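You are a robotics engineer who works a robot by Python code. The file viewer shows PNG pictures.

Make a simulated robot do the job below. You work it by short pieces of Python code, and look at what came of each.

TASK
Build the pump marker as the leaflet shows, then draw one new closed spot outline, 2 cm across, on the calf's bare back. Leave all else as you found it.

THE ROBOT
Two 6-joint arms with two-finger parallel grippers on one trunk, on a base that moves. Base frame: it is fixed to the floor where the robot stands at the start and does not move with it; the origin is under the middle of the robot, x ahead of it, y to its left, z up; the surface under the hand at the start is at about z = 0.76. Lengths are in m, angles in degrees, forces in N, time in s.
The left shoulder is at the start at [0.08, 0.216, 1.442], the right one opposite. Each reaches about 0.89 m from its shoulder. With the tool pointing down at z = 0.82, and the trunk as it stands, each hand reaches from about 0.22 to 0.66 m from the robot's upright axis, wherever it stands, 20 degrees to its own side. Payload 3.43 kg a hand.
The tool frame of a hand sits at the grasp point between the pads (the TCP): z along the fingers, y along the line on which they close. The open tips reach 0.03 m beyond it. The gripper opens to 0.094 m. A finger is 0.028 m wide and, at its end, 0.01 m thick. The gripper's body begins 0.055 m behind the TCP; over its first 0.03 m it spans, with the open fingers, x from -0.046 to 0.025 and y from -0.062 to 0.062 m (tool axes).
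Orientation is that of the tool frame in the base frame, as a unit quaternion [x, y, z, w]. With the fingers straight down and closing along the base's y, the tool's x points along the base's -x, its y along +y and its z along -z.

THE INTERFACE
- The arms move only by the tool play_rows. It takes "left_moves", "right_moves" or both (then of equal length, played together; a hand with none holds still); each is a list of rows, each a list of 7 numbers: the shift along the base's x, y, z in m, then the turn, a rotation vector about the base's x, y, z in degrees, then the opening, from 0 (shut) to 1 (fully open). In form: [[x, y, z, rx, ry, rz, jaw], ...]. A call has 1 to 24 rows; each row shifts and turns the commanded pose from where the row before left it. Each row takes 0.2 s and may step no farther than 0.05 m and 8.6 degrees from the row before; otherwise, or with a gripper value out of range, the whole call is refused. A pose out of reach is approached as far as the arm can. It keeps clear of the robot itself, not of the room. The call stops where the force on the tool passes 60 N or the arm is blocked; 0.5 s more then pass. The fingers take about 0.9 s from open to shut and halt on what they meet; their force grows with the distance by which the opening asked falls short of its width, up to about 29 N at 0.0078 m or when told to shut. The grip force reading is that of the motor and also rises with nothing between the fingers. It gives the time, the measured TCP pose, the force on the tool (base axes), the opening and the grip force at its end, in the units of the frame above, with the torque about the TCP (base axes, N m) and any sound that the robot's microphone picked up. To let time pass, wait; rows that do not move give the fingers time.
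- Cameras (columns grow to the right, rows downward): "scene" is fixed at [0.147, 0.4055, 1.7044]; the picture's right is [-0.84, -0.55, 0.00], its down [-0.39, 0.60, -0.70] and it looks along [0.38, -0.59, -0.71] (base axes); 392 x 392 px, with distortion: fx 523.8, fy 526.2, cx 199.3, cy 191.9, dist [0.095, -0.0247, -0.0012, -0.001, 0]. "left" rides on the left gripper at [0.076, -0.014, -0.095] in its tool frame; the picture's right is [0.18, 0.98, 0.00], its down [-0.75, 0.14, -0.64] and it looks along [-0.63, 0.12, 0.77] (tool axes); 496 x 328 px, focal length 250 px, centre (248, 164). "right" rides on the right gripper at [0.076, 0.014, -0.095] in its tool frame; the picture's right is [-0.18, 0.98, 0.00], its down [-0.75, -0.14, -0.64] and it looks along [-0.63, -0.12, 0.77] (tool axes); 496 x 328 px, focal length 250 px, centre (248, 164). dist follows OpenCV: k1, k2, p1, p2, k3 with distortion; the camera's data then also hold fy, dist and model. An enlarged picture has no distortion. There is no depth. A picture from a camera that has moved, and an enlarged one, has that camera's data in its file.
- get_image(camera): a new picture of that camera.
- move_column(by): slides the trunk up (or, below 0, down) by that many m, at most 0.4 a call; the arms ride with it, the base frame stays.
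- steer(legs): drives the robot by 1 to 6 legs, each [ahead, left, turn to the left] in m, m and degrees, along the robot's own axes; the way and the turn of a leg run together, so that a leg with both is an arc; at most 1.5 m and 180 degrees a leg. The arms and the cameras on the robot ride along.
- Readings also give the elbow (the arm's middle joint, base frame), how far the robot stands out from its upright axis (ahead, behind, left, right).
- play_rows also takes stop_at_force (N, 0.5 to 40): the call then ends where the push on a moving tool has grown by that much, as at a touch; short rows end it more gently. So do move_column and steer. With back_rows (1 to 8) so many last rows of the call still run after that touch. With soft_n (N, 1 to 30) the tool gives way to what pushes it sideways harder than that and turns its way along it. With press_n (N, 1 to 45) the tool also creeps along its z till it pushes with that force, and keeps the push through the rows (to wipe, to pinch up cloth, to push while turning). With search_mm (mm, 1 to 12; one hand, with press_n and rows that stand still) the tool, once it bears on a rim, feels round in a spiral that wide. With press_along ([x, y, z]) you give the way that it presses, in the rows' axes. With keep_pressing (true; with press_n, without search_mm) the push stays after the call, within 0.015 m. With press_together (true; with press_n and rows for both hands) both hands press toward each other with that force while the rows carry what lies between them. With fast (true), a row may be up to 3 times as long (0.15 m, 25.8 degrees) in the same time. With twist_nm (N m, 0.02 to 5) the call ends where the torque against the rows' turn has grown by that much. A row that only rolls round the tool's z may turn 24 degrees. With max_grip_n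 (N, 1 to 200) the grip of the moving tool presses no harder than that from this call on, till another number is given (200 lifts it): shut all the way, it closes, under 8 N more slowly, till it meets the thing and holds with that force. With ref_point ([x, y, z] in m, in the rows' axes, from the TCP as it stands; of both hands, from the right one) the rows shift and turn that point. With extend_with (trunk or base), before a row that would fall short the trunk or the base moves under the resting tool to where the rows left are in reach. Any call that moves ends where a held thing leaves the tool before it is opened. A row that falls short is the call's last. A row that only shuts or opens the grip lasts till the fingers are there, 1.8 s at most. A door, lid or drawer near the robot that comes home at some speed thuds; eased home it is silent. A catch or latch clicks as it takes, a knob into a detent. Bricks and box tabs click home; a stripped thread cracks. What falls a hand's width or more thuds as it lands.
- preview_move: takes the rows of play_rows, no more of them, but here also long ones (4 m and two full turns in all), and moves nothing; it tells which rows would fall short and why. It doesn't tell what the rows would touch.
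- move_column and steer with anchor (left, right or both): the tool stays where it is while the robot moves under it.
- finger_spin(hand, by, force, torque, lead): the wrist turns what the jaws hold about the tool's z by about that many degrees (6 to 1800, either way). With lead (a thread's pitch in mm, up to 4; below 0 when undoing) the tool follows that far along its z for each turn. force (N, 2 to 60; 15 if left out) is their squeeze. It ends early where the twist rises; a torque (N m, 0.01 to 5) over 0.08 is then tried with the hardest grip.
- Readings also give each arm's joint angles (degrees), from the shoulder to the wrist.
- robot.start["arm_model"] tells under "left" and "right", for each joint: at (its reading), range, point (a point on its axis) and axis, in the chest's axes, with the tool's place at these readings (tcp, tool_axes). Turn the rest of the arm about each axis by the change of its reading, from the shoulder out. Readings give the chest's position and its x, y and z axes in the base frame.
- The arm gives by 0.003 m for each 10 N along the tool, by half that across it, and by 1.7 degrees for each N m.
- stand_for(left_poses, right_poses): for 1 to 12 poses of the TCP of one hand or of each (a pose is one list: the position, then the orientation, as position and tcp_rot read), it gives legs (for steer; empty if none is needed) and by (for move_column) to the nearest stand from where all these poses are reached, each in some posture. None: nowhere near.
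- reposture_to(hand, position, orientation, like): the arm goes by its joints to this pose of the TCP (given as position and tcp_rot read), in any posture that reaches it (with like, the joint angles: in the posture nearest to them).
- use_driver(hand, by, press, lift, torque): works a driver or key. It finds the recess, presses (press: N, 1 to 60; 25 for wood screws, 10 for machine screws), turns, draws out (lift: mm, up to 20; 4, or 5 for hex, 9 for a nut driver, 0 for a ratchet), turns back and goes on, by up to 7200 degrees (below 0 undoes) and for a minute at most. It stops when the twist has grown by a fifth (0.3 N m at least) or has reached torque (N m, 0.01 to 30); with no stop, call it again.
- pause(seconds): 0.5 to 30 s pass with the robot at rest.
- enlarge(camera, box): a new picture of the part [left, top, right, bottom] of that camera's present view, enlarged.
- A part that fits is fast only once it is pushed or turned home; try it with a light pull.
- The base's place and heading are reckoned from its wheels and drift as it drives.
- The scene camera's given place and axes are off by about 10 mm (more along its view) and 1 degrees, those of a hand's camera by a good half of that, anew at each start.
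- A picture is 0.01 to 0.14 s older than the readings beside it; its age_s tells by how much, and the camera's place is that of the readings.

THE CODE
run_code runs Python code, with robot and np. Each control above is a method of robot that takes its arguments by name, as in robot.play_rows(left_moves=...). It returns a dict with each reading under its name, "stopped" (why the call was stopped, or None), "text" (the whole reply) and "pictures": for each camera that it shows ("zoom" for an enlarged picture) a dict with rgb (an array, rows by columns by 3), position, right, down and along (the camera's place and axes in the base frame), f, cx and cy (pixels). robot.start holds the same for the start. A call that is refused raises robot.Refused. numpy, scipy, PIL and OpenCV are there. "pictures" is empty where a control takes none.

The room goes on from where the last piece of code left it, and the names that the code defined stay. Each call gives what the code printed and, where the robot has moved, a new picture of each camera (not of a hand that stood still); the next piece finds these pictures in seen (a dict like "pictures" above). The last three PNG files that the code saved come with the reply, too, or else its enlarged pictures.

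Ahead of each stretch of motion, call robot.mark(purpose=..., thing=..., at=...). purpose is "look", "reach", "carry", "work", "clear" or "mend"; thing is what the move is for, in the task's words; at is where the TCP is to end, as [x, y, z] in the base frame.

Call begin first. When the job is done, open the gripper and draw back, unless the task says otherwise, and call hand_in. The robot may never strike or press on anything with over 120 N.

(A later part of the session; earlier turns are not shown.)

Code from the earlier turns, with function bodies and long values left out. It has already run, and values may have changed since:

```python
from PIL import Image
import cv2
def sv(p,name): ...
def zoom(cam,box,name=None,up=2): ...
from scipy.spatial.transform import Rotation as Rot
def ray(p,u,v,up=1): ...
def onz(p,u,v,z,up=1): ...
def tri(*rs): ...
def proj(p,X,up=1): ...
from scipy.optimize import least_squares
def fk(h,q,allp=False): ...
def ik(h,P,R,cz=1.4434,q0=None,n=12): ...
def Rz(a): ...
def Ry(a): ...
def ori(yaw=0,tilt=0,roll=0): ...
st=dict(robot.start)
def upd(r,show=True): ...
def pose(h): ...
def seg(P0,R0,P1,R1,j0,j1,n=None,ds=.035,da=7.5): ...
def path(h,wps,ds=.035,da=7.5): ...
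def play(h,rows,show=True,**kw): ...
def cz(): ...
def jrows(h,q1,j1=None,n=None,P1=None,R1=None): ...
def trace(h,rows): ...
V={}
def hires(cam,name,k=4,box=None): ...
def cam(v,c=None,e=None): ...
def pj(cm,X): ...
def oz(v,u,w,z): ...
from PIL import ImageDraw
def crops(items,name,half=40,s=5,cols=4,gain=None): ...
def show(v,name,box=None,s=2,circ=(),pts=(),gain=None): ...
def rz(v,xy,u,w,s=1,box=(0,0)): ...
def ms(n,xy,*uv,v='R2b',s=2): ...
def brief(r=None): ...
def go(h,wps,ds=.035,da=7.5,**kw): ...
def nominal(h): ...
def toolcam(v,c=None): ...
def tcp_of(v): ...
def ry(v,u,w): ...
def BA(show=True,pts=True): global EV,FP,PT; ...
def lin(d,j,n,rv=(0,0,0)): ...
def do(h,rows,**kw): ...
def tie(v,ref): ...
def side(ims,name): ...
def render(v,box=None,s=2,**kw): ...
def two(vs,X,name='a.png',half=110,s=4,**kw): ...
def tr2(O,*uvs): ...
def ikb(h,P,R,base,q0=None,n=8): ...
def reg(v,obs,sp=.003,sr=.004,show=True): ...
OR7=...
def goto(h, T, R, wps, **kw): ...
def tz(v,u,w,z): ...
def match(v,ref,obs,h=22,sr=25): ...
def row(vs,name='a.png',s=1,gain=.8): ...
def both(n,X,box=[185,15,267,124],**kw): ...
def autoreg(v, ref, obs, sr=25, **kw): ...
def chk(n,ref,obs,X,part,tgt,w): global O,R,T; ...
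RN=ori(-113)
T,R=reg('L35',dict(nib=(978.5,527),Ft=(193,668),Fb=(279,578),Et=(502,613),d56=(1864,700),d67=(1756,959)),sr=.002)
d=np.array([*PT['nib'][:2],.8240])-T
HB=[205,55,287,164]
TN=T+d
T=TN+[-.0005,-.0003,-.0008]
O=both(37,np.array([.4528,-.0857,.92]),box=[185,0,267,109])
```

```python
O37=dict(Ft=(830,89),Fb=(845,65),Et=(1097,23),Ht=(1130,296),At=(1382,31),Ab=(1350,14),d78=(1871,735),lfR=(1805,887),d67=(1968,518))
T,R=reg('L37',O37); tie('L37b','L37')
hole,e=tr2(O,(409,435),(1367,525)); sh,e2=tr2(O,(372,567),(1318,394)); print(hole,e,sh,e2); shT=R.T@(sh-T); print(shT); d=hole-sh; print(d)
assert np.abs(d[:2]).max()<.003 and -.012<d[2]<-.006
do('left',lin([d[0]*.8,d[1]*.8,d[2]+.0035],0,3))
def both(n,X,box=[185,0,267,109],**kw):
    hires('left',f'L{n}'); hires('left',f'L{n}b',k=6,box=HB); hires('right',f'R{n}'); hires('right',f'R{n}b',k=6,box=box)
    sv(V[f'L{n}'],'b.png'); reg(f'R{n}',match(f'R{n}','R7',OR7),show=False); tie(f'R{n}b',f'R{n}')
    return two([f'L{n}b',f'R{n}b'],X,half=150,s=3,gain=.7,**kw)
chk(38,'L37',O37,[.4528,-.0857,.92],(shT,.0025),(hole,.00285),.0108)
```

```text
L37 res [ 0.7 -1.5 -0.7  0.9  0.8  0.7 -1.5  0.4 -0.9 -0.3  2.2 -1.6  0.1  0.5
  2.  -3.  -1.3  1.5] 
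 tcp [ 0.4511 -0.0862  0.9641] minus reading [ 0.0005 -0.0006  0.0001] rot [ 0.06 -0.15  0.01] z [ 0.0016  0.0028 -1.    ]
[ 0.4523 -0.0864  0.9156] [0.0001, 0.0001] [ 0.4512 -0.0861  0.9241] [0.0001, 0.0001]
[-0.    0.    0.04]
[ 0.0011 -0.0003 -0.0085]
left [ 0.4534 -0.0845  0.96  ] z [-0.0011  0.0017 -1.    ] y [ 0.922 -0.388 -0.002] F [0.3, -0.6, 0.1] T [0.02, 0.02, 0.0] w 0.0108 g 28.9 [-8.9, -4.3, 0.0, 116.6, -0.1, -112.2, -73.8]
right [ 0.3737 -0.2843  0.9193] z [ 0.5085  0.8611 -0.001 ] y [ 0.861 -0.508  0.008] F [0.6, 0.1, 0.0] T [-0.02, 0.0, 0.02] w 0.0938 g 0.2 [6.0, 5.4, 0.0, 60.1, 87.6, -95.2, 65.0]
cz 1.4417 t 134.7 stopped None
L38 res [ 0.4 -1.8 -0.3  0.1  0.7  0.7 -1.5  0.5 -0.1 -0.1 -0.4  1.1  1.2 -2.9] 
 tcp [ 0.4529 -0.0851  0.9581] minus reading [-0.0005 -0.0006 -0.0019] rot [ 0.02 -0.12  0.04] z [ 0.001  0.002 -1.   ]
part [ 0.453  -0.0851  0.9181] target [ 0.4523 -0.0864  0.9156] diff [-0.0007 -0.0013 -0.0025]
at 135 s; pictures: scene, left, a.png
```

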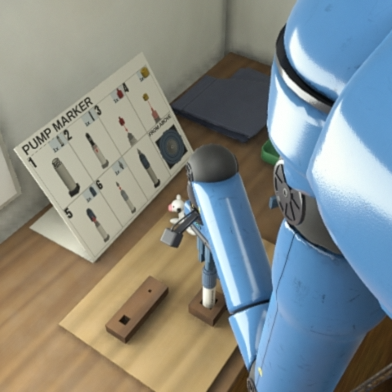

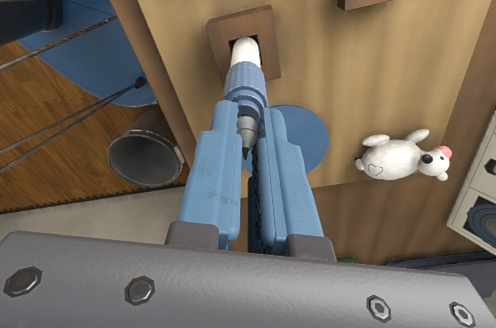

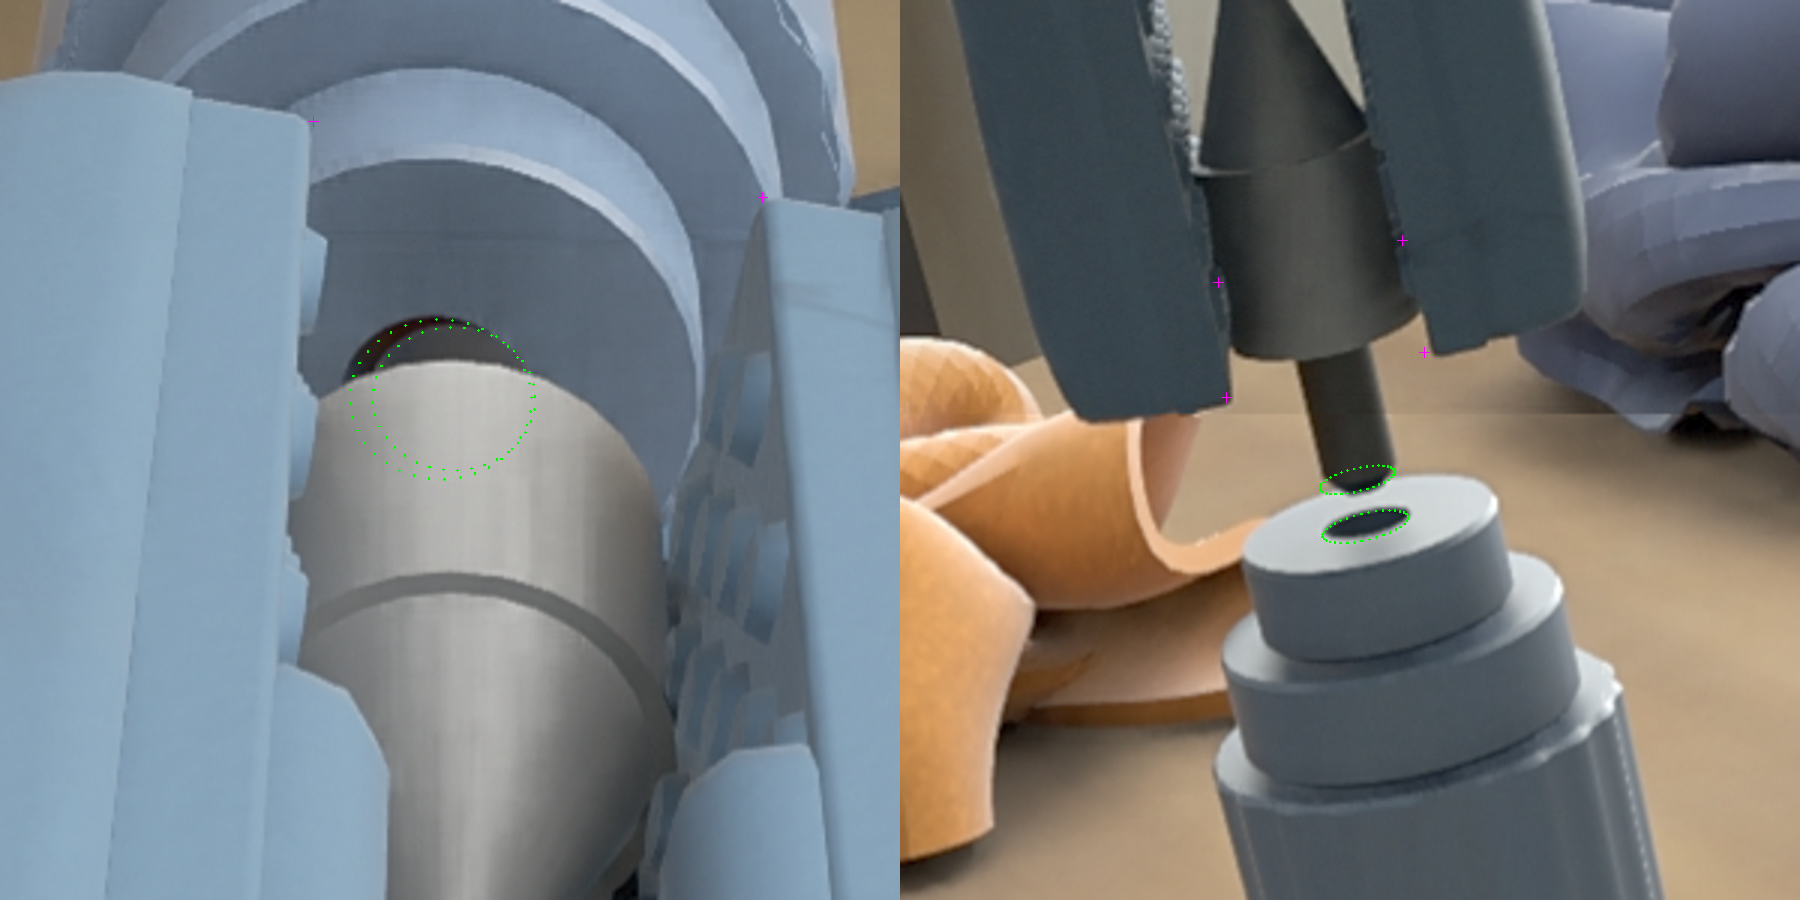

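```python
do('left',lin([-.0006,-.0012,0],0,1))
chk(39,'L37',O37,[.4528,-.0857,.92],(shT,.0025),(hole,.00285),.0108)
```

```text
left [ 0.4535 -0.0854  0.9599] z [-0.0011  0.0017 -1.    ] y [ 0.922 -0.388 -0.002] F [-0.3, -0.2, 0.5] T [-0.03, -0.03, -0.01] w 0.0108 g 28.4 [-9.1, -4.2, 0.0, 116.5, -0.1, -112.3, -73.6]
right [ 0.3736 -0.2843  0.9193] z [ 0.5085  0.8611 -0.001 ] y [ 0.861 -0.508  0.008] F [-0.6, 0.5, -0.2] T [0.0, 0.01, -0.03] w 0.0938 g 0.0 [6.0, 5.4, 0.0, 60.1, 87.6, -95.2, 65.0]
cz 1.4417 t 135.4 stopped None
L39 res [ 1.  -2.2 -0.5  0.6 -0.5  0.6 -0.4  1.3  1.  -2.6] 
 tcp [ 0.4528 -0.0865  0.9581] minus reading [-0.0007 -0.0011 -0.0018] rot [-0.02 -0.14  0.07] z [ 0.0013  0.0013 -1.    ]
part [ 0.4528 -0.0865  0.9181] target [ 0.4523 -0.0864  0.9156] diff [-0.0006  0.0001 -0.0026]
at 135 s; pictures: scene, a.png
```

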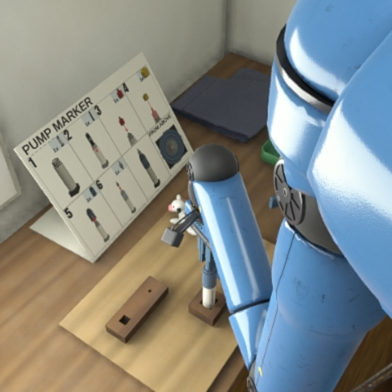

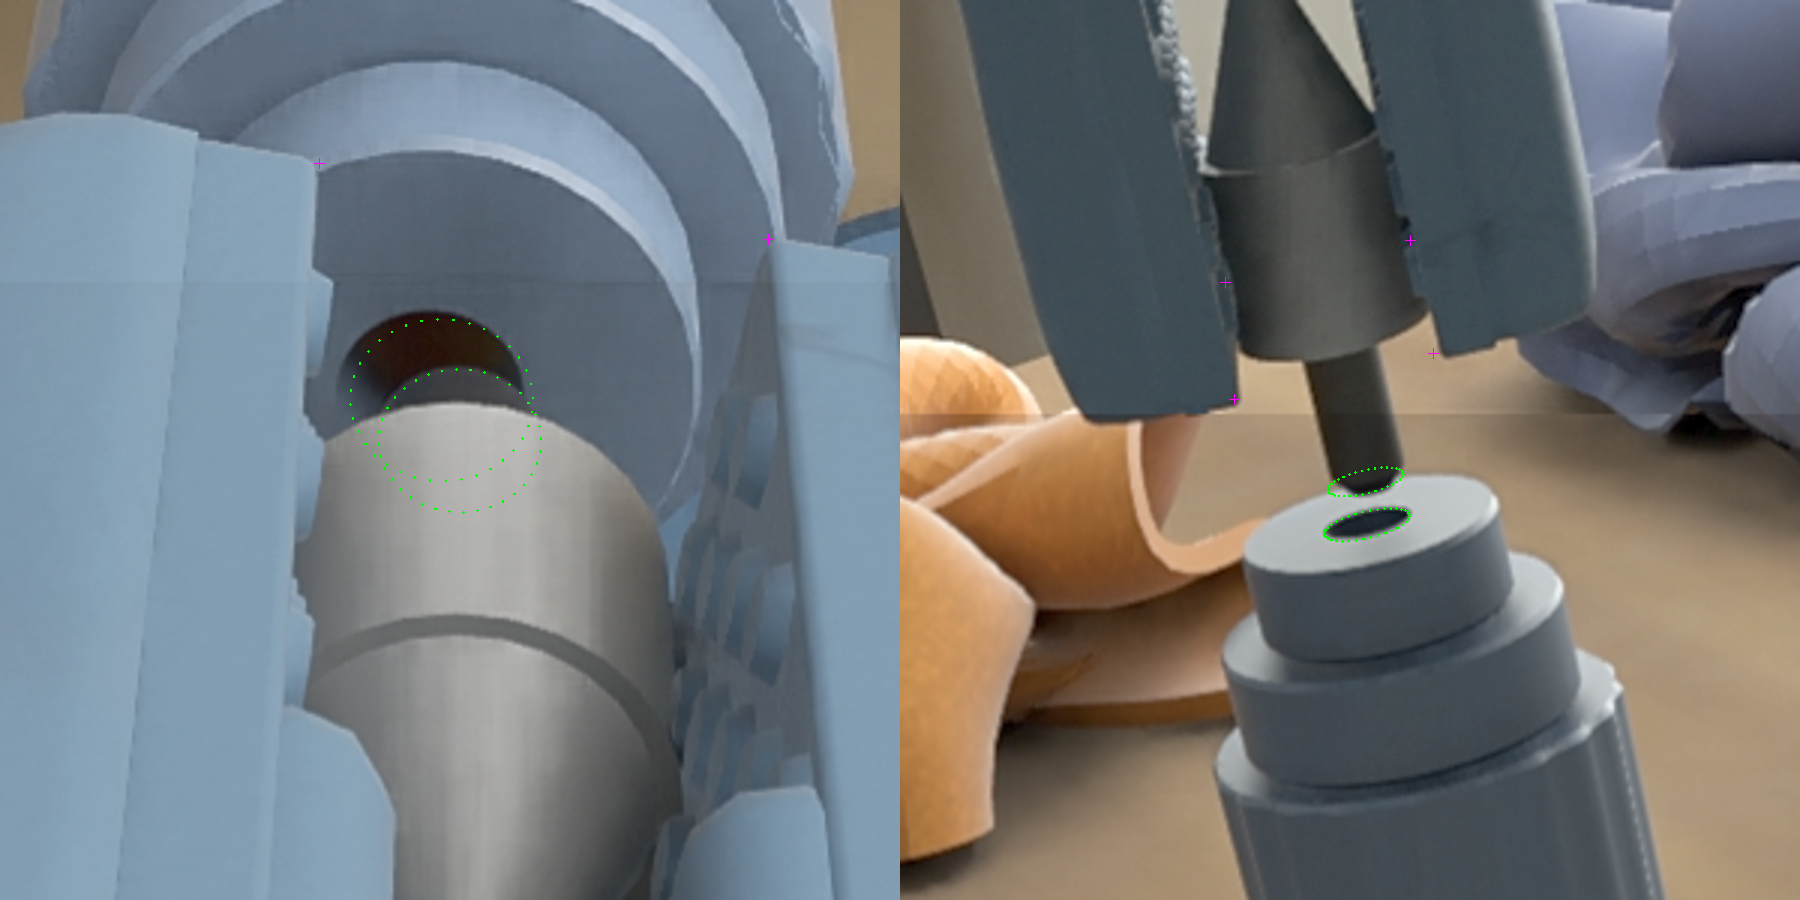

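```python
do('left',lin([-.0006,.0002,-.0005],0,1)+lin([0,0,-.008],0,4)+lin([0,0,-.007],0,7),stop_at_force=5)
chk(40,'L37',O37,[.4528,-.0857,.92],(shT,.0025),(hole,.00285),.0108)
```

```text
left [ 0.4527 -0.0849  0.9463] z [-0.0028  0.0006 -1.    ] y [ 0.922 -0.388 -0.003] F [-0.1, 0.2, 0.6] T [-0.01, -0.04, 0.01] w 0.0108 g 29.1 [-9.1, -4.7, 0.0, 114.8, 0.0, -110.1, -73.7]
right [ 0.3737 -0.2843  0.9193] z [ 0.5074  0.8617 -0.0004] y [ 0.862 -0.507  0.006] F [0.0, 0.1, 0.0] T [-0.01, -0.02, 0.0] w 0.0938 g 0.0 [6.0, 5.4, 0.0, 60.1, 87.6, -95.2, 65.0]
cz 1.4417 t 138.4 stopped stopped in row 12 (left hand): the force on the tool changed by as much as was asked; the commanded pose now lies on the row's line, as far along as the tool got
  > heard: snap
  > stopped in row 12 (left hand): the force on the tool changed by as much as was asked; the commanded pose now lies on the row's line, as far along as the tool got
L40 res [ 0.7 -2.3 -0.9  0.3  1.   0.6 -1.3  0.5 -0.1 -0.3 -0.4  1.3  1.1 -2.9] 
 tcp [ 0.4529 -0.0861  0.9467] minus reading [ 0.0002 -0.0012  0.0004] rot [ 0.06 -0.16  0.06] z [ 0.      0.0015 -1.    ]
part [ 0.4529 -0.086   0.9067] target [ 0.4523 -0.0864  0.9156] diff [-0.0007 -0.0004  0.0089]
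at 138 s; pictures: scene, left, a.png
```

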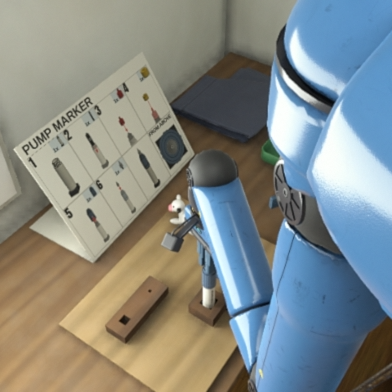

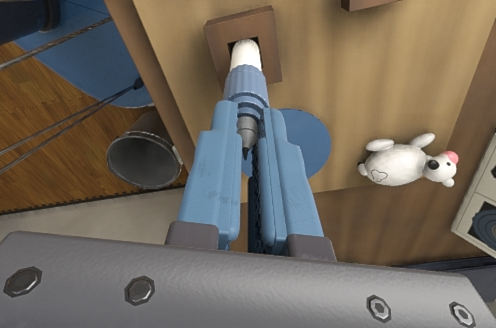

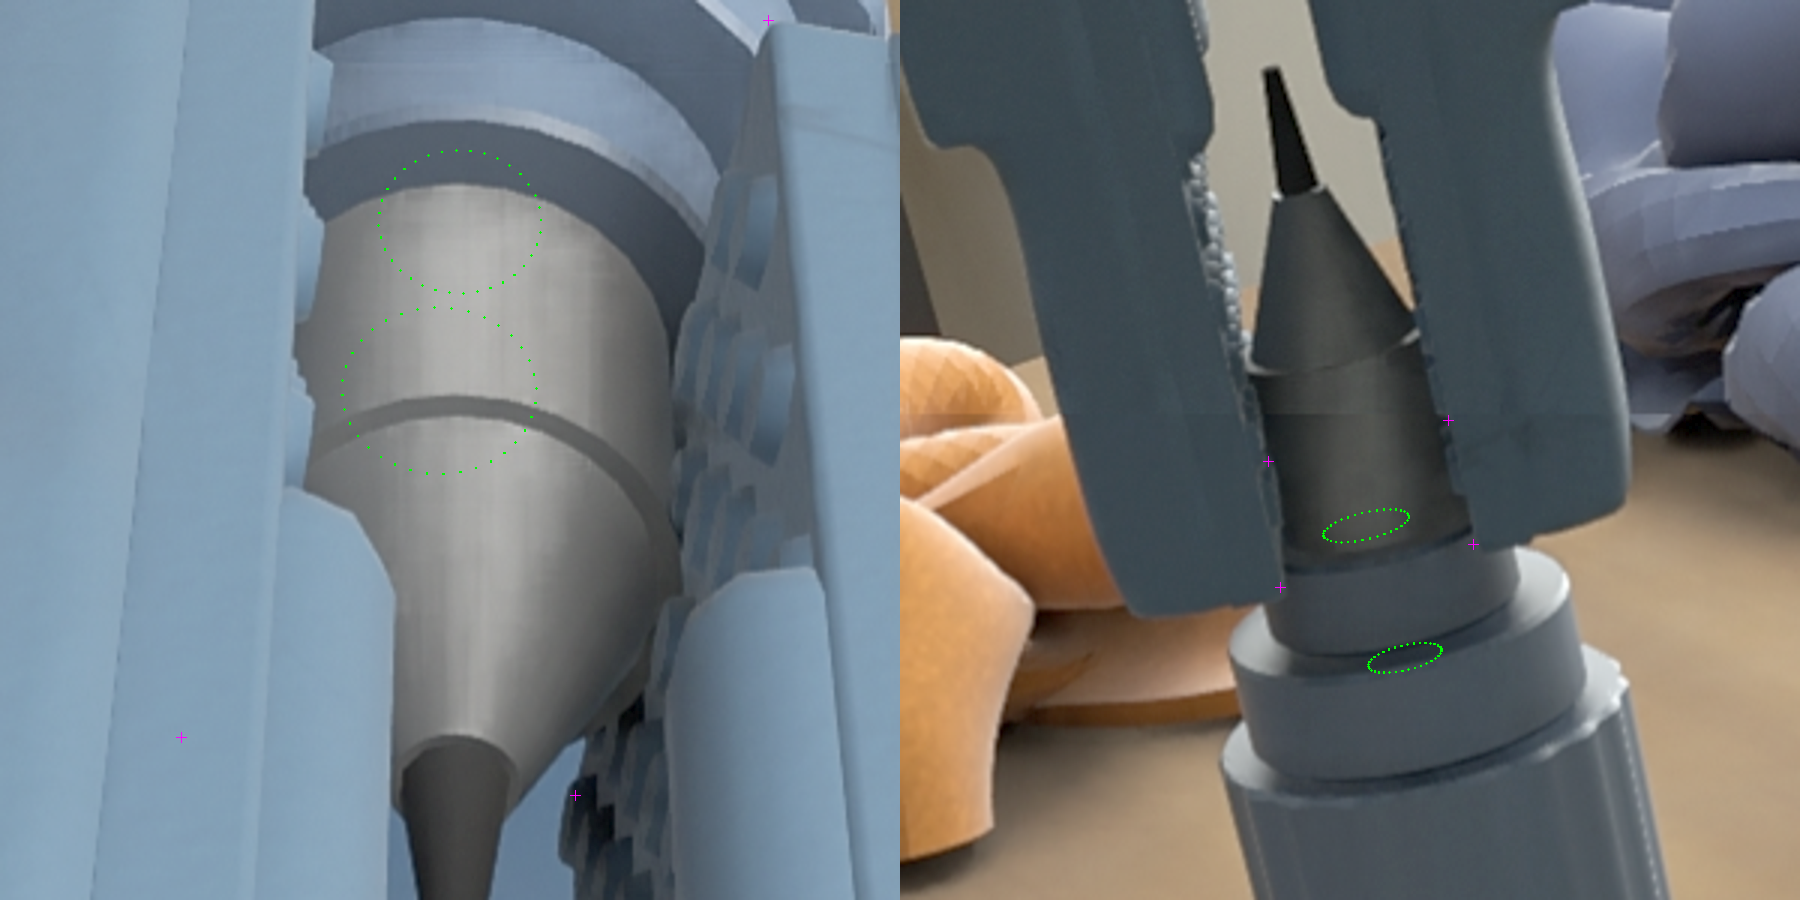

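```python
robot.mark(purpose='work',thing='nib',at=[.4527,-.085,.95])
do('left',lin([0,0,.004],0,4),stop_at_force=2.5)
hires('right','R41b',k=6,box=[185,0,267,109]); row(['R40b','R41b'],s=1.6)
```

```text
left [ 0.4533 -0.0855  0.9501] z [-0.0028  0.0006 -1.    ] y [ 0.922 -0.388 -0.003] F [-0.2, -0.1, -1.4] T [-0.02, -0.01, 0.01] w 0.0108 g 28.7 [-9.1, -4.5, 0.0, 115.2, 0.0, -110.7, -73.7]
right [ 0.3737 -0.2843  0.9193] z [ 0.5085  0.8611 -0.001 ] y [ 0.861 -0.508  0.008] F [-0.2, -0.3, 0.6] T [0.01, 0.02, -0.01] w 0.0938 g 0.1 [6.0, 5.4, 0.0, 60.1, 87.6, -95.2, 65.0]
cz 1.4417 t 139.6 stopped None
at 140 s; pictures: scene, left, a.png
```

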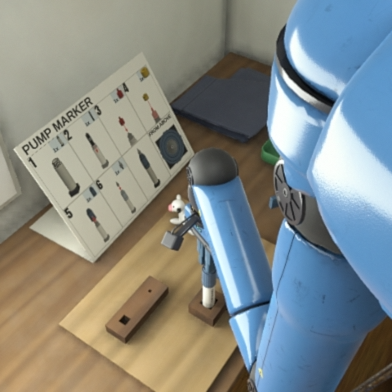

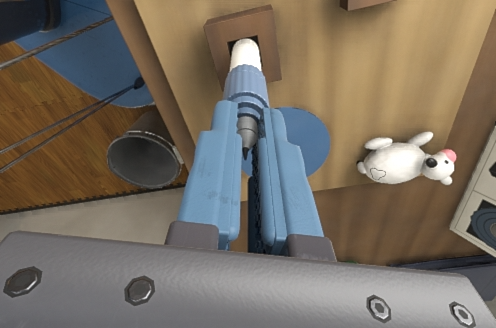

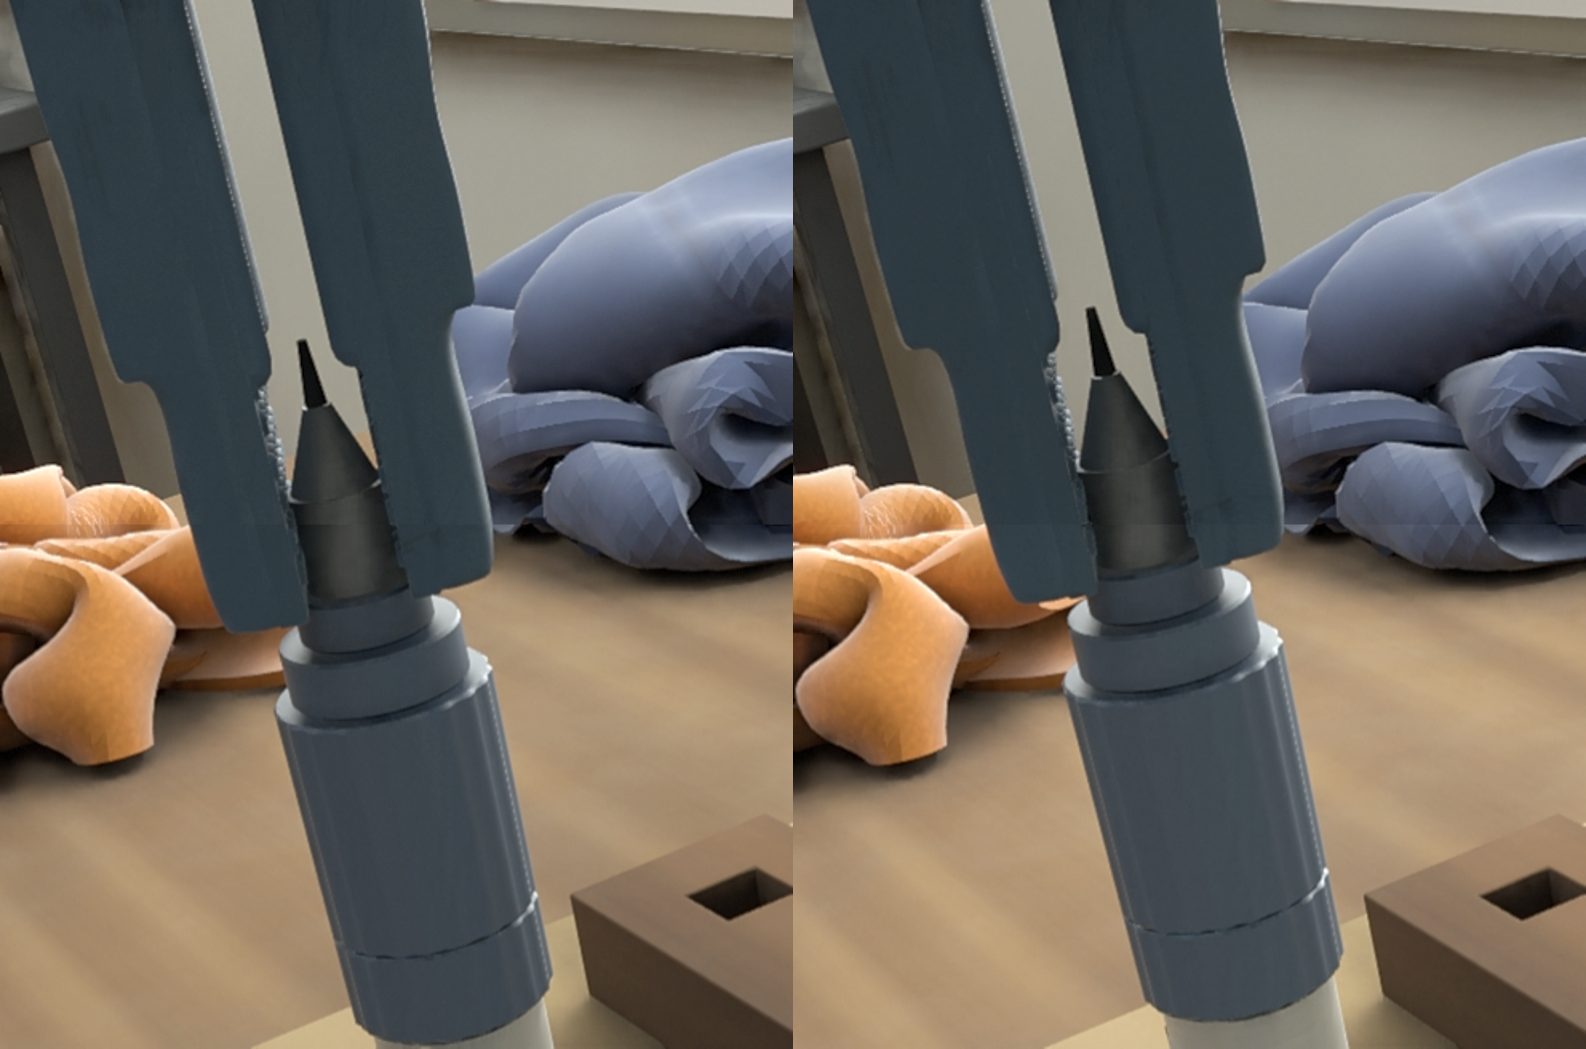

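```python
SIL={'L10':[(201,640),(210,598),(232,568),(212,695),(245,738),(280,757),(375,755),(400,730),(417,665),(340,552),(372,578)],
'L37':[(1450,605),(1470,580),(1590,545),(1560,704),(1510,699),(1470,683),(1610,695),(1650,672),(1670,570)],
'R2':[(1604,650),(1615,612),(1650,573),(1700,549),(1740,542),(1847,615),(1836,665),(1800,708),(1750,731),(1700,737)],
'R0':[(1549,572),(1562,520),(1595,486),(1721,560),(1710,600),(1685,633),(1580,640),(1680,479)],
'S4':[(700,125),(750,140),(780,175),(622,185),(660,245),(740,268),(770,258)]}
def ell(x): return x[:3],x[3:6],Rot.from_euler('ZY',x[6:8]).as_matrix()
def sres(x,rays):
    c,a,Rm=ell(x); out=[]
    for o,d in rays:
        o2=(o-c)@Rm/a; d2=d@Rm/a; d2/=np.linalg.norm(d2); out.append((np.linalg.norm(np.cross(o2,d2))-1)*30)
    return np.array(out)
rays=[ry(v,*p) for v,ps in SIL.items() for p in ps]
s=least_squares(sres,[.603,-.26,.79,.042,.032,.024,.1,0],args=(rays,),loss='soft_l1',f_scale=.3,x_scale=[.001]*6+[.02]*2); E0=s.x; print(E0,s.fun.round(1))
def outline(v,x,n=90):
    c,a,Rm=ell(x); o=cam(v,e=EV.get(v))[0]; o2=(o-c)@Rm/a; L=np.linalg.norm(o2); w=o2/L; e1=np.cross(w,[.3,.5,.1]); e1/=np.linalg.norm(e1); e2=np.cross(w,e1); t=np.linspace(0,2*np.pi,n,endpoint=False)[:,None]
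    return c+((w/L+np.sqrt(1-1/L**2)*(np.cos(t)*e1+np.sin(t)*e2))*a)@Rm.T
def grid(vs,X,name,pf,half=130,s=2.4,cols=3):
    W=int(2*half*s); out=Image.new('RGB',(W*min(cols,len(vs)),W*((len(vs)+cols-1)//cols)))
    for i,v in enumerate(vs):
        cm=cam(v,e=EV.get(v)); u,w=[int(a) for a in pj(cm,X)]; im=render(v,[u-half,w-half,u+half,w+half],s); d=ImageDraw.Draw(im)
        for a,b in (pj(cm,pf(v))-[u-half,w-half])*s: d.ellipse((a-1,b-1,a+1,b+1),fill=(255,0,0))
        d.text((3,3),v,fill=(255,255,0)); out.paste(im,(W*(i%cols),W*(i//cols)))
    out.save(name)
grid(['L10','L37','R2','R0','S4','L5'],E0[:3],'a.png',lambda v:outline(v,E0,60),half=150,s=2.1)
```

```text
[ 0.6087 -0.2595  0.7862  0.0363  0.0259  0.026   0.0539 -0.0439] [-0.1 -0.2 -0.3  0.6  0.9  0.3  0.9  0.3 -0.6  0.1 -1.4  0.6  0.9 -0.1
  0.  -0.1  0.4  0.1 -0.8  0.7  0.2  0.8  0.8  0.  -0.3 -0.5 -0.3  0.3
 -0.3 -0.7  0.2  0.9  0.3 -0.6 -0.5 -0.4 -0.2 -0.2 -0.1  1.  -1.2 -0.2
 -0.1 -0.2 -0.2]
at 140 s; pictures: a.png
```

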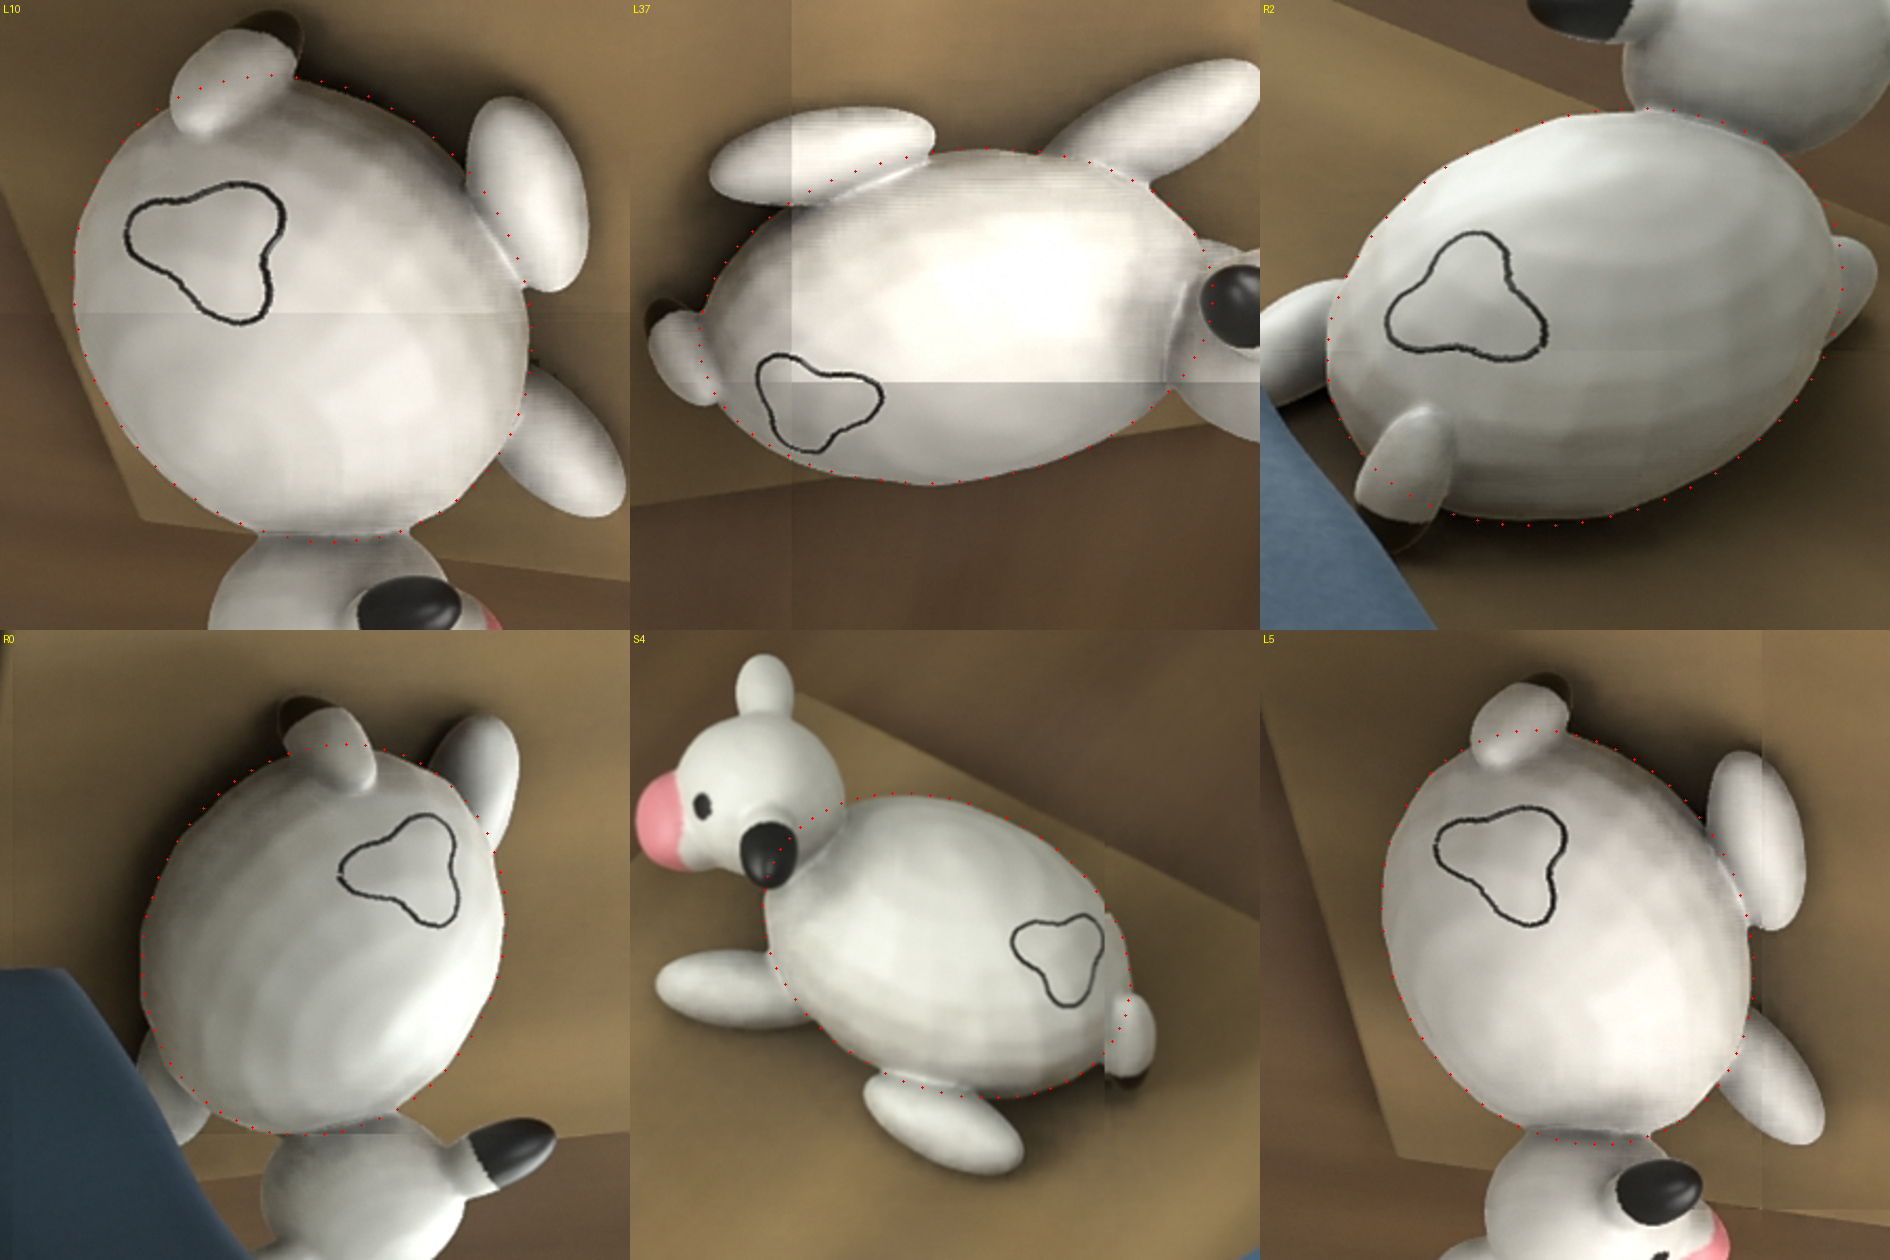

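```python
from scipy.ndimage import map_coordinates, gaussian_filter
def edges(v,x):
    cm=cam(v,e=EV.get(v)); uv=pj(cm,outline(v,x,120)); c=uv.mean(0); im=V[v]['rgb'].astype(float); out=[]
    bl=gaussian_filter(im[...,2],.7); rd=gaussian_filter(im[...,0],.7)
    for i,p in enumerate(uv):
        t=uv[(i+1)%120]-uv[i-1]; n=np.array([t[1],-t[0]]); n/=np.linalg.norm(n); n*=np.sign(n@(p-c)); s=np.arange(-8,8.01,.25); q=p+s[:,None]*n-.5
        if q.min()<1: continue
        b=map_coordinates(bl,q[:,::-1].T,order=1); r=map_coordinates(rd,q[:,::-1].T,order=1)
        if (b[-8:]/(r[-8:]+1)).max()<.68 and (b[:8]/(r[:8]+1)).min()>.75 and b[:8].mean()>1.4*b[-8:].mean():
            k=np.argmin(np.gradient(b)); out.append(p+s[k]*n)
    return out
VS=['L5','L10','L19','L29','L37','L7','R0','R2','R7','S4']
for it in range(2):
    ED={v:edges(v,E0) for v in VS}; rays=[ry(v,*p) for v in VS for p in ED[v]]
    s=least_squares(sres,E0,args=(rays,),loss='soft_l1',f_scale=.2,x_scale=[.001]*6+[.02]*2); E0=s.x
print(E0,np.std(s.fun),{v:len(ED[v]) for v in VS})
def surf(xy,x=None):
    c,a,Rm=ell(E0 if x is None else x); xy=np.array(xy,float); o=np.concatenate([xy,np.full(xy.shape[:-1]+(1,),1.0)],-1); o2=(o-c)@Rm/a; d2=np.array([0,0,-1.])@Rm/a
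    A=d2@d2; Bq=o2@d2; C=(o2**2).sum(-1)-1; D=Bq**2-A*C; t=(-Bq-np.sqrt(np.maximum(D,0)))/A; o[...,2]-=t; return o
def top(v,circ=None,S=6000,ext=.048,ctr=None):
    ctr=E0[:2] if ctr is None else np.array(ctr); n=int(2*ext*S); g=np.stack(np.meshgrid(ctr[0]-ext+(np.arange(n)+.5)/S,ctr[1]+ext-(np.arange(n)+.5)/S),-1)
    uv=(pj(cam(v,e=EV.get(v)),surf(g))-.5).astype(np.float32); im=Image.fromarray(cv2.remap(V[v]['rgb'],uv[...,0],uv[...,1],cv2.INTER_CUBIC)); d=ImageDraw.Draw(im)
    if circ:
        for t in np.linspace(0,2*np.pi,36,endpoint=False):
            a,b=(circ[0][0]+circ[1]*np.cos(t)-ctr[0]+ext)*S,(ctr[1]+ext-circ[0][1]-circ[1]*np.sin(t))*S; d.ellipse((a-1,b-1,a+1,b+1),fill=(255,0,0))
    return im
def cat(ims,name):
    out=Image.new('RGB',(sum(i.width for i in ims),max(i.height for i in ims))); x=0
    for i in ims: out.paste(i,(x,0)); x+=i.width
    out.save(name)
cat([top(v,(E0[:2]+[.005,0],.01)) for v in ('L5','R7','S4')],'a.png')
G=lambda v,a,b,i:ry(v,*(np.array([int(t) for t in pj(cam(v,e=EV.get(v)),[.6087,-.2595,.7862])])-150+np.array([a-630*(i%3),b-630*(i//3)])/2.1))
print('lobes',tri(G('L10',245,323,0),G('L37',883,397,1),G('R2',1478,232,2),G('R0',440,927,3),G('S4',1012,941,4),G('L5',1535,925,5)))
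print('head',tri(ry('L10',322,805),ry('L37',1731,634),ry('R2',1812,512),ry('R0',1655,686),ry('S4',620,125)))
print('dark ear',tri(ry('L10',360,799),ry('L37',1706,620),ry('R2',1722,491),ry('R0',1727,664),ry('S4',624,153)))
print('white ear',tri(ry('L10',257,838),ry('L37',1766,689),ry('R2',1915,501),ry('S4',622,73)))
```

```text
[ 0.6088 -0.2596  0.7862  0.0365  0.0256  0.0262  0.0301 -0.0009] 0.3396941909041003 {'L5': 73, 'L10': 63, 'L19': 64, 'L29': 65, 'L37': 66, 'L7': 40, 'R0': 74, 'R2': 65, 'R7': 71, 'S4': 71}
lobes (array([ 0.5902, -0.2535,  0.807 ]), [0.0004, 0.0006, 0.0006, 0.0011, 0.0014, 0.0001])
head (array([ 0.6469, -0.2542,  0.8094]), [0.0011, 0.0012, 0.0002, 0.0002, 0.0009])
dark ear (array([ 0.632 , -0.2373,  0.8173]), [0.0006, 0.0006, 0.0014, 0.0004, 0.0001])
white ear (array([ 0.6577, -0.2722,  0.8163]), [0.0008, 0.0005, 0.0, 0.0006])
at 140 s; pictures: a.png
```

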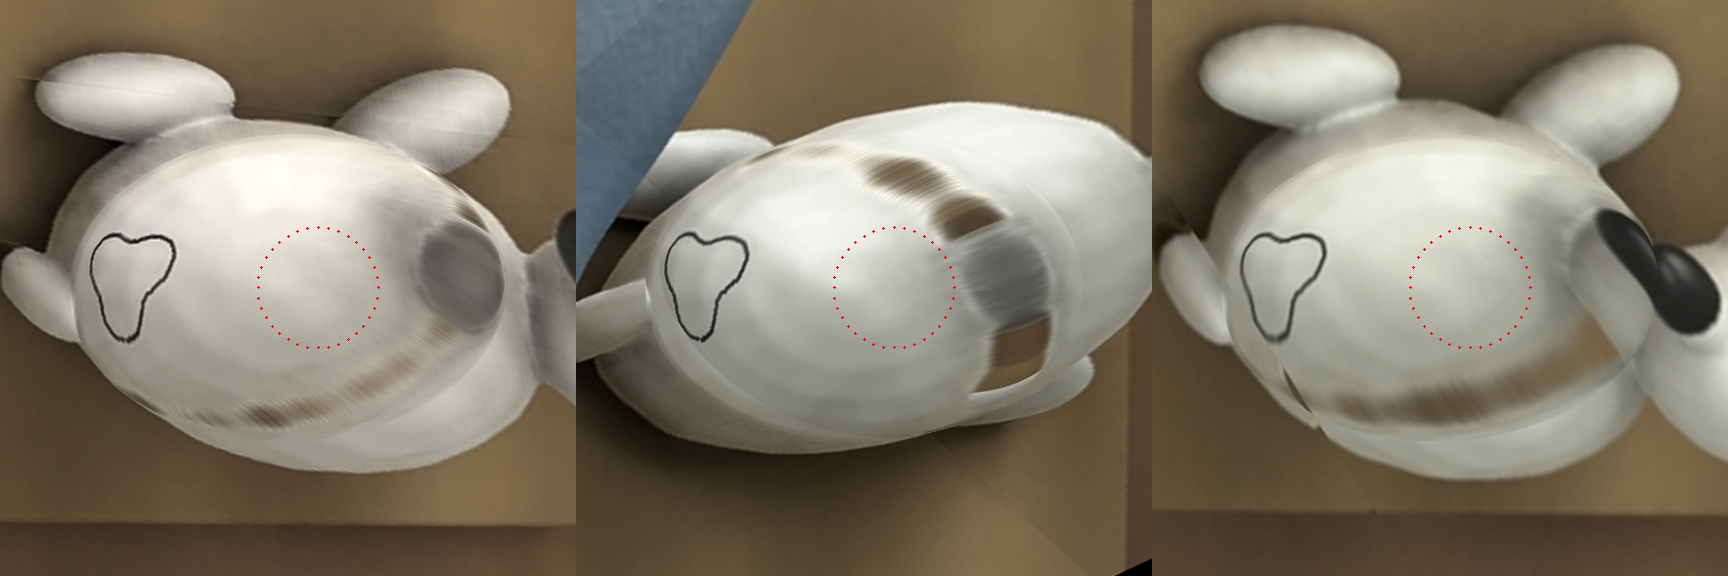

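```python
base=(.0303,-.0311,-30.3,1.367)
def elb(h,q,base):
    x,y,a,c=base; P,R,pts=fk(h,q,True); return [(Rz(a)@pts[i]+[x,y,c]).round(3) for i in (3,5)]
q=st['right_joint angles']
for P,R in [([.373,-.284,.844],ori(59.5,90,180)),([.41,-.15,.843],ori(55,90,180)),([.453,-.086,.843],ori(52,90,180)),([.453,-.086,.885],ori(52,90,180)),([.47,-.15,.915],ori(47,90,150)),([.51,-.21,.935],ori(40,90,90)),([.56,-.245,.94],ori(33,90,30)),([.6,-.26,.93],ori(28,90,0)),([.62,-.26,.91],ori(28,90,0))]:
    s=ikb('right',P,R,base,q); q=s[0] if s else q; print(P,s,elb('right',q,base))
for P in ([.66,-.10,.95],[.66,-.10,.97],[.66,-.11,.99],[.65,-.11,.96]):
    s=ikb('left',P,ori(-108),base,st['left_joint angles']); print(P,s,elb('left',s[0],base) if s else None)
```

```text
[0.373, -0.284, 0.844] [array([  6.,   5.,   0.,  60.,  88., -95.,  65.])] [array([ 0.046, -0.298,  1.009]), array([ 0.265, -0.459,  0.842])]
[0.41, -0.15, 0.843] [array([-19.,  -1.,   0.,  67., 100., -68.,  64.])] [array([ 0.02 , -0.263,  1.004]), array([ 0.29 , -0.318,  0.841])]
[0.453, -0.086, 0.843] [array([-32.,   4.,   0.,  61., 109., -54.,  59.])] [array([ 0.053, -0.256,  1.008]), array([ 0.325, -0.248,  0.841])]
[0.453, -0.086, 0.885] [array([-32.,   1.,   0.,  74., 102., -52.,  70.])] [array([ 0.034, -0.256,  1.005]), array([ 0.331, -0.248,  0.888])]
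[0.47, -0.15, 0.915] [array([-23.,  -0.,   0.,  81.,  97., -55.,  48.])] [array([ 0.027, -0.262,  1.005]), array([ 0.333, -0.301,  0.919])]
[0.51, -0.21, 0.935] [array([-17.,   4.,   0.,  80.,  95., -53.,  -8.])] [array([ 0.051, -0.272,  1.008]), array([ 0.355, -0.344,  0.938])]
[0.56, -0.245, 0.94] [array([-16.,  10.,   0.,  73.,  97., -47., -70.])] [array([ 0.087, -0.282,  1.017]), array([ 0.388, -0.359,  0.941])]
[0.6, -0.26, 0.93] [array([ -17.,   16.,    0.,   62.,  103.,  -42., -107.])] [array([ 0.122, -0.289,  1.029]), array([ 0.417, -0.358,  0.927])]
[0.62, -0.26, 0.91] [array([ -18.,   22.,    0.,   50.,  110.,  -44., -117.])] [array([ 0.157, -0.294,  1.045]), array([ 0.441, -0.356,  0.912])]
[0.66, -0.1, 0.95] [array([   5.,   27.,    0.,   87.,   -0., -114.,  -83.])] [array([0.387, 0.03 , 1.061]), array([ 0.662, -0.1  ,  1.157])]
[0.66, -0.1, 0.97] [] None
[0.66, -0.11, 0.99] [] None
[0.65, -0.11, 0.96] [] None
at 140 s; pictures: none, as the robot has not moved
```

```python
play('left',lin([0,0,-.004],0,2),False)
robot.mark(purpose='clear',thing='pump marker',at=[.66,-.10,.94])
play('left',lin([0,0,0],.5,1),False)
T,R=pose('left')
r=goto('left',T,R,[(T+[.018,.043,.008],RN,.5,2),([.54,-.045,.985],ori(-111),.7),([.62,-.075,1.005],ori(-109),1),([.66,-.10,1.012],ori(-108),1)])
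assert r is not None and not r['stopped']
robot.mark(purpose='reach',thing='pump marker',at=[.453,-.086,.843])
r=robot.move_column(by=-.075); upd(r,False); brief(r)
hires('left','L42'); hires('right','R42'); sv(V['L42'],'a.png'); sv(V['R42'],'b.png')
```

```text
NOT MOVED left hand would fall short: row 6 (row 6: joint 5 at its end (1 is at the shoulder); short by 0.03 m and 1.0 degrees; another posture of the arm reaches the last pose; with extend_with the robot looks for a place from which the rows are in reach)
Traceback (most recent call last):
  File "code67", line 6, in <module>
    assert r is not None and not r['stopped']
           ^^^^^^^^^^^^^^^^^^^^^^^^^^^^^^^^^^
AssertionError
at 141 s; pictures: scene, left
```

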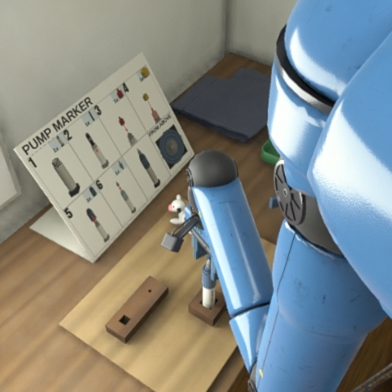

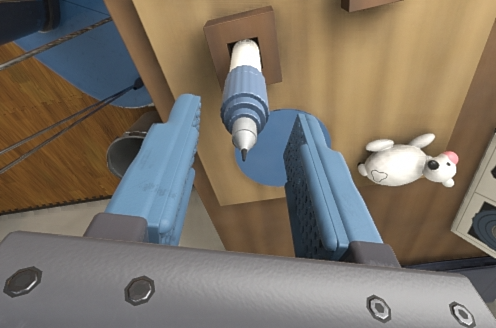

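```python
hires('left','L41'); hires('right','R41')
r=goto('left',T,R,[(T+[.018,.043,.006],RN,.5,2),([.54,-.045,.968],ori(-111),.7),([.62,-.075,.992],ori(-109),1),([.66,-.10,1.01],ori(-108),1)])
assert r is not None and not r['stopped']
robot.mark(purpose='reach',thing='pump marker',at=[.453,-.086,.843])
r=robot.move_column(by=-.075); upd(r,False); brief(r)
hires('left','L42'); hires('right','R42'); sv(V['L42'],'a.png'); sv(V['R42'],'b.png')
```

```text
left [ 0.6605 -0.0998  1.0096] z [ 0.006   0.0019 -1.    ] y [ 0.949 -0.316  0.005] F [-0.4, 0.1, -0.8] T [-0.02, -0.04, -0.04] w 0.0938 g 0.0 [4.7, 25.9, 0.0, 85.8, -0.2, -111.4, -82.9]
right [ 0.3735 -0.284   0.9194] z [ 0.5085  0.8611 -0.001 ] y [ 0.861 -0.508  0.008] F [0.4, 0.1, -0.2] T [-0.01, -0.01, 0.02] w 0.0938 g 0.0 [6.0, 5.4, 0.0, 60.1, 87.6, -95.2, 65.0]
cz 1.4417 t 143.9 stopped None
left [ 0.6591 -0.1     0.935 ] z [ 0.0044  0.0007 -1.    ] y [ 0.949 -0.316  0.004] F [1.7, 0.3, -0.2] T [-0.02, 0.0, -0.01] w 0.0938 g 0.0 [4.7, 25.8, 0.0, 85.9, -0.2, -111.4, -83.0]
right [ 0.374  -0.2839  0.8441] z [ 0.5085  0.8611 -0.001 ] y [ 0.861 -0.508  0.008] F [0.0, -0.1, -1.1] T [0.04, 0.01, 0.02] w 0.0938 g 0.0 [6.0, 5.4, 0.0, 60.1, 87.6, -95.2, 65.0]
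cz 1.3677 t 145.4 stopped None
at 145 s; pictures: scene, right, left, a.png, b.png
```

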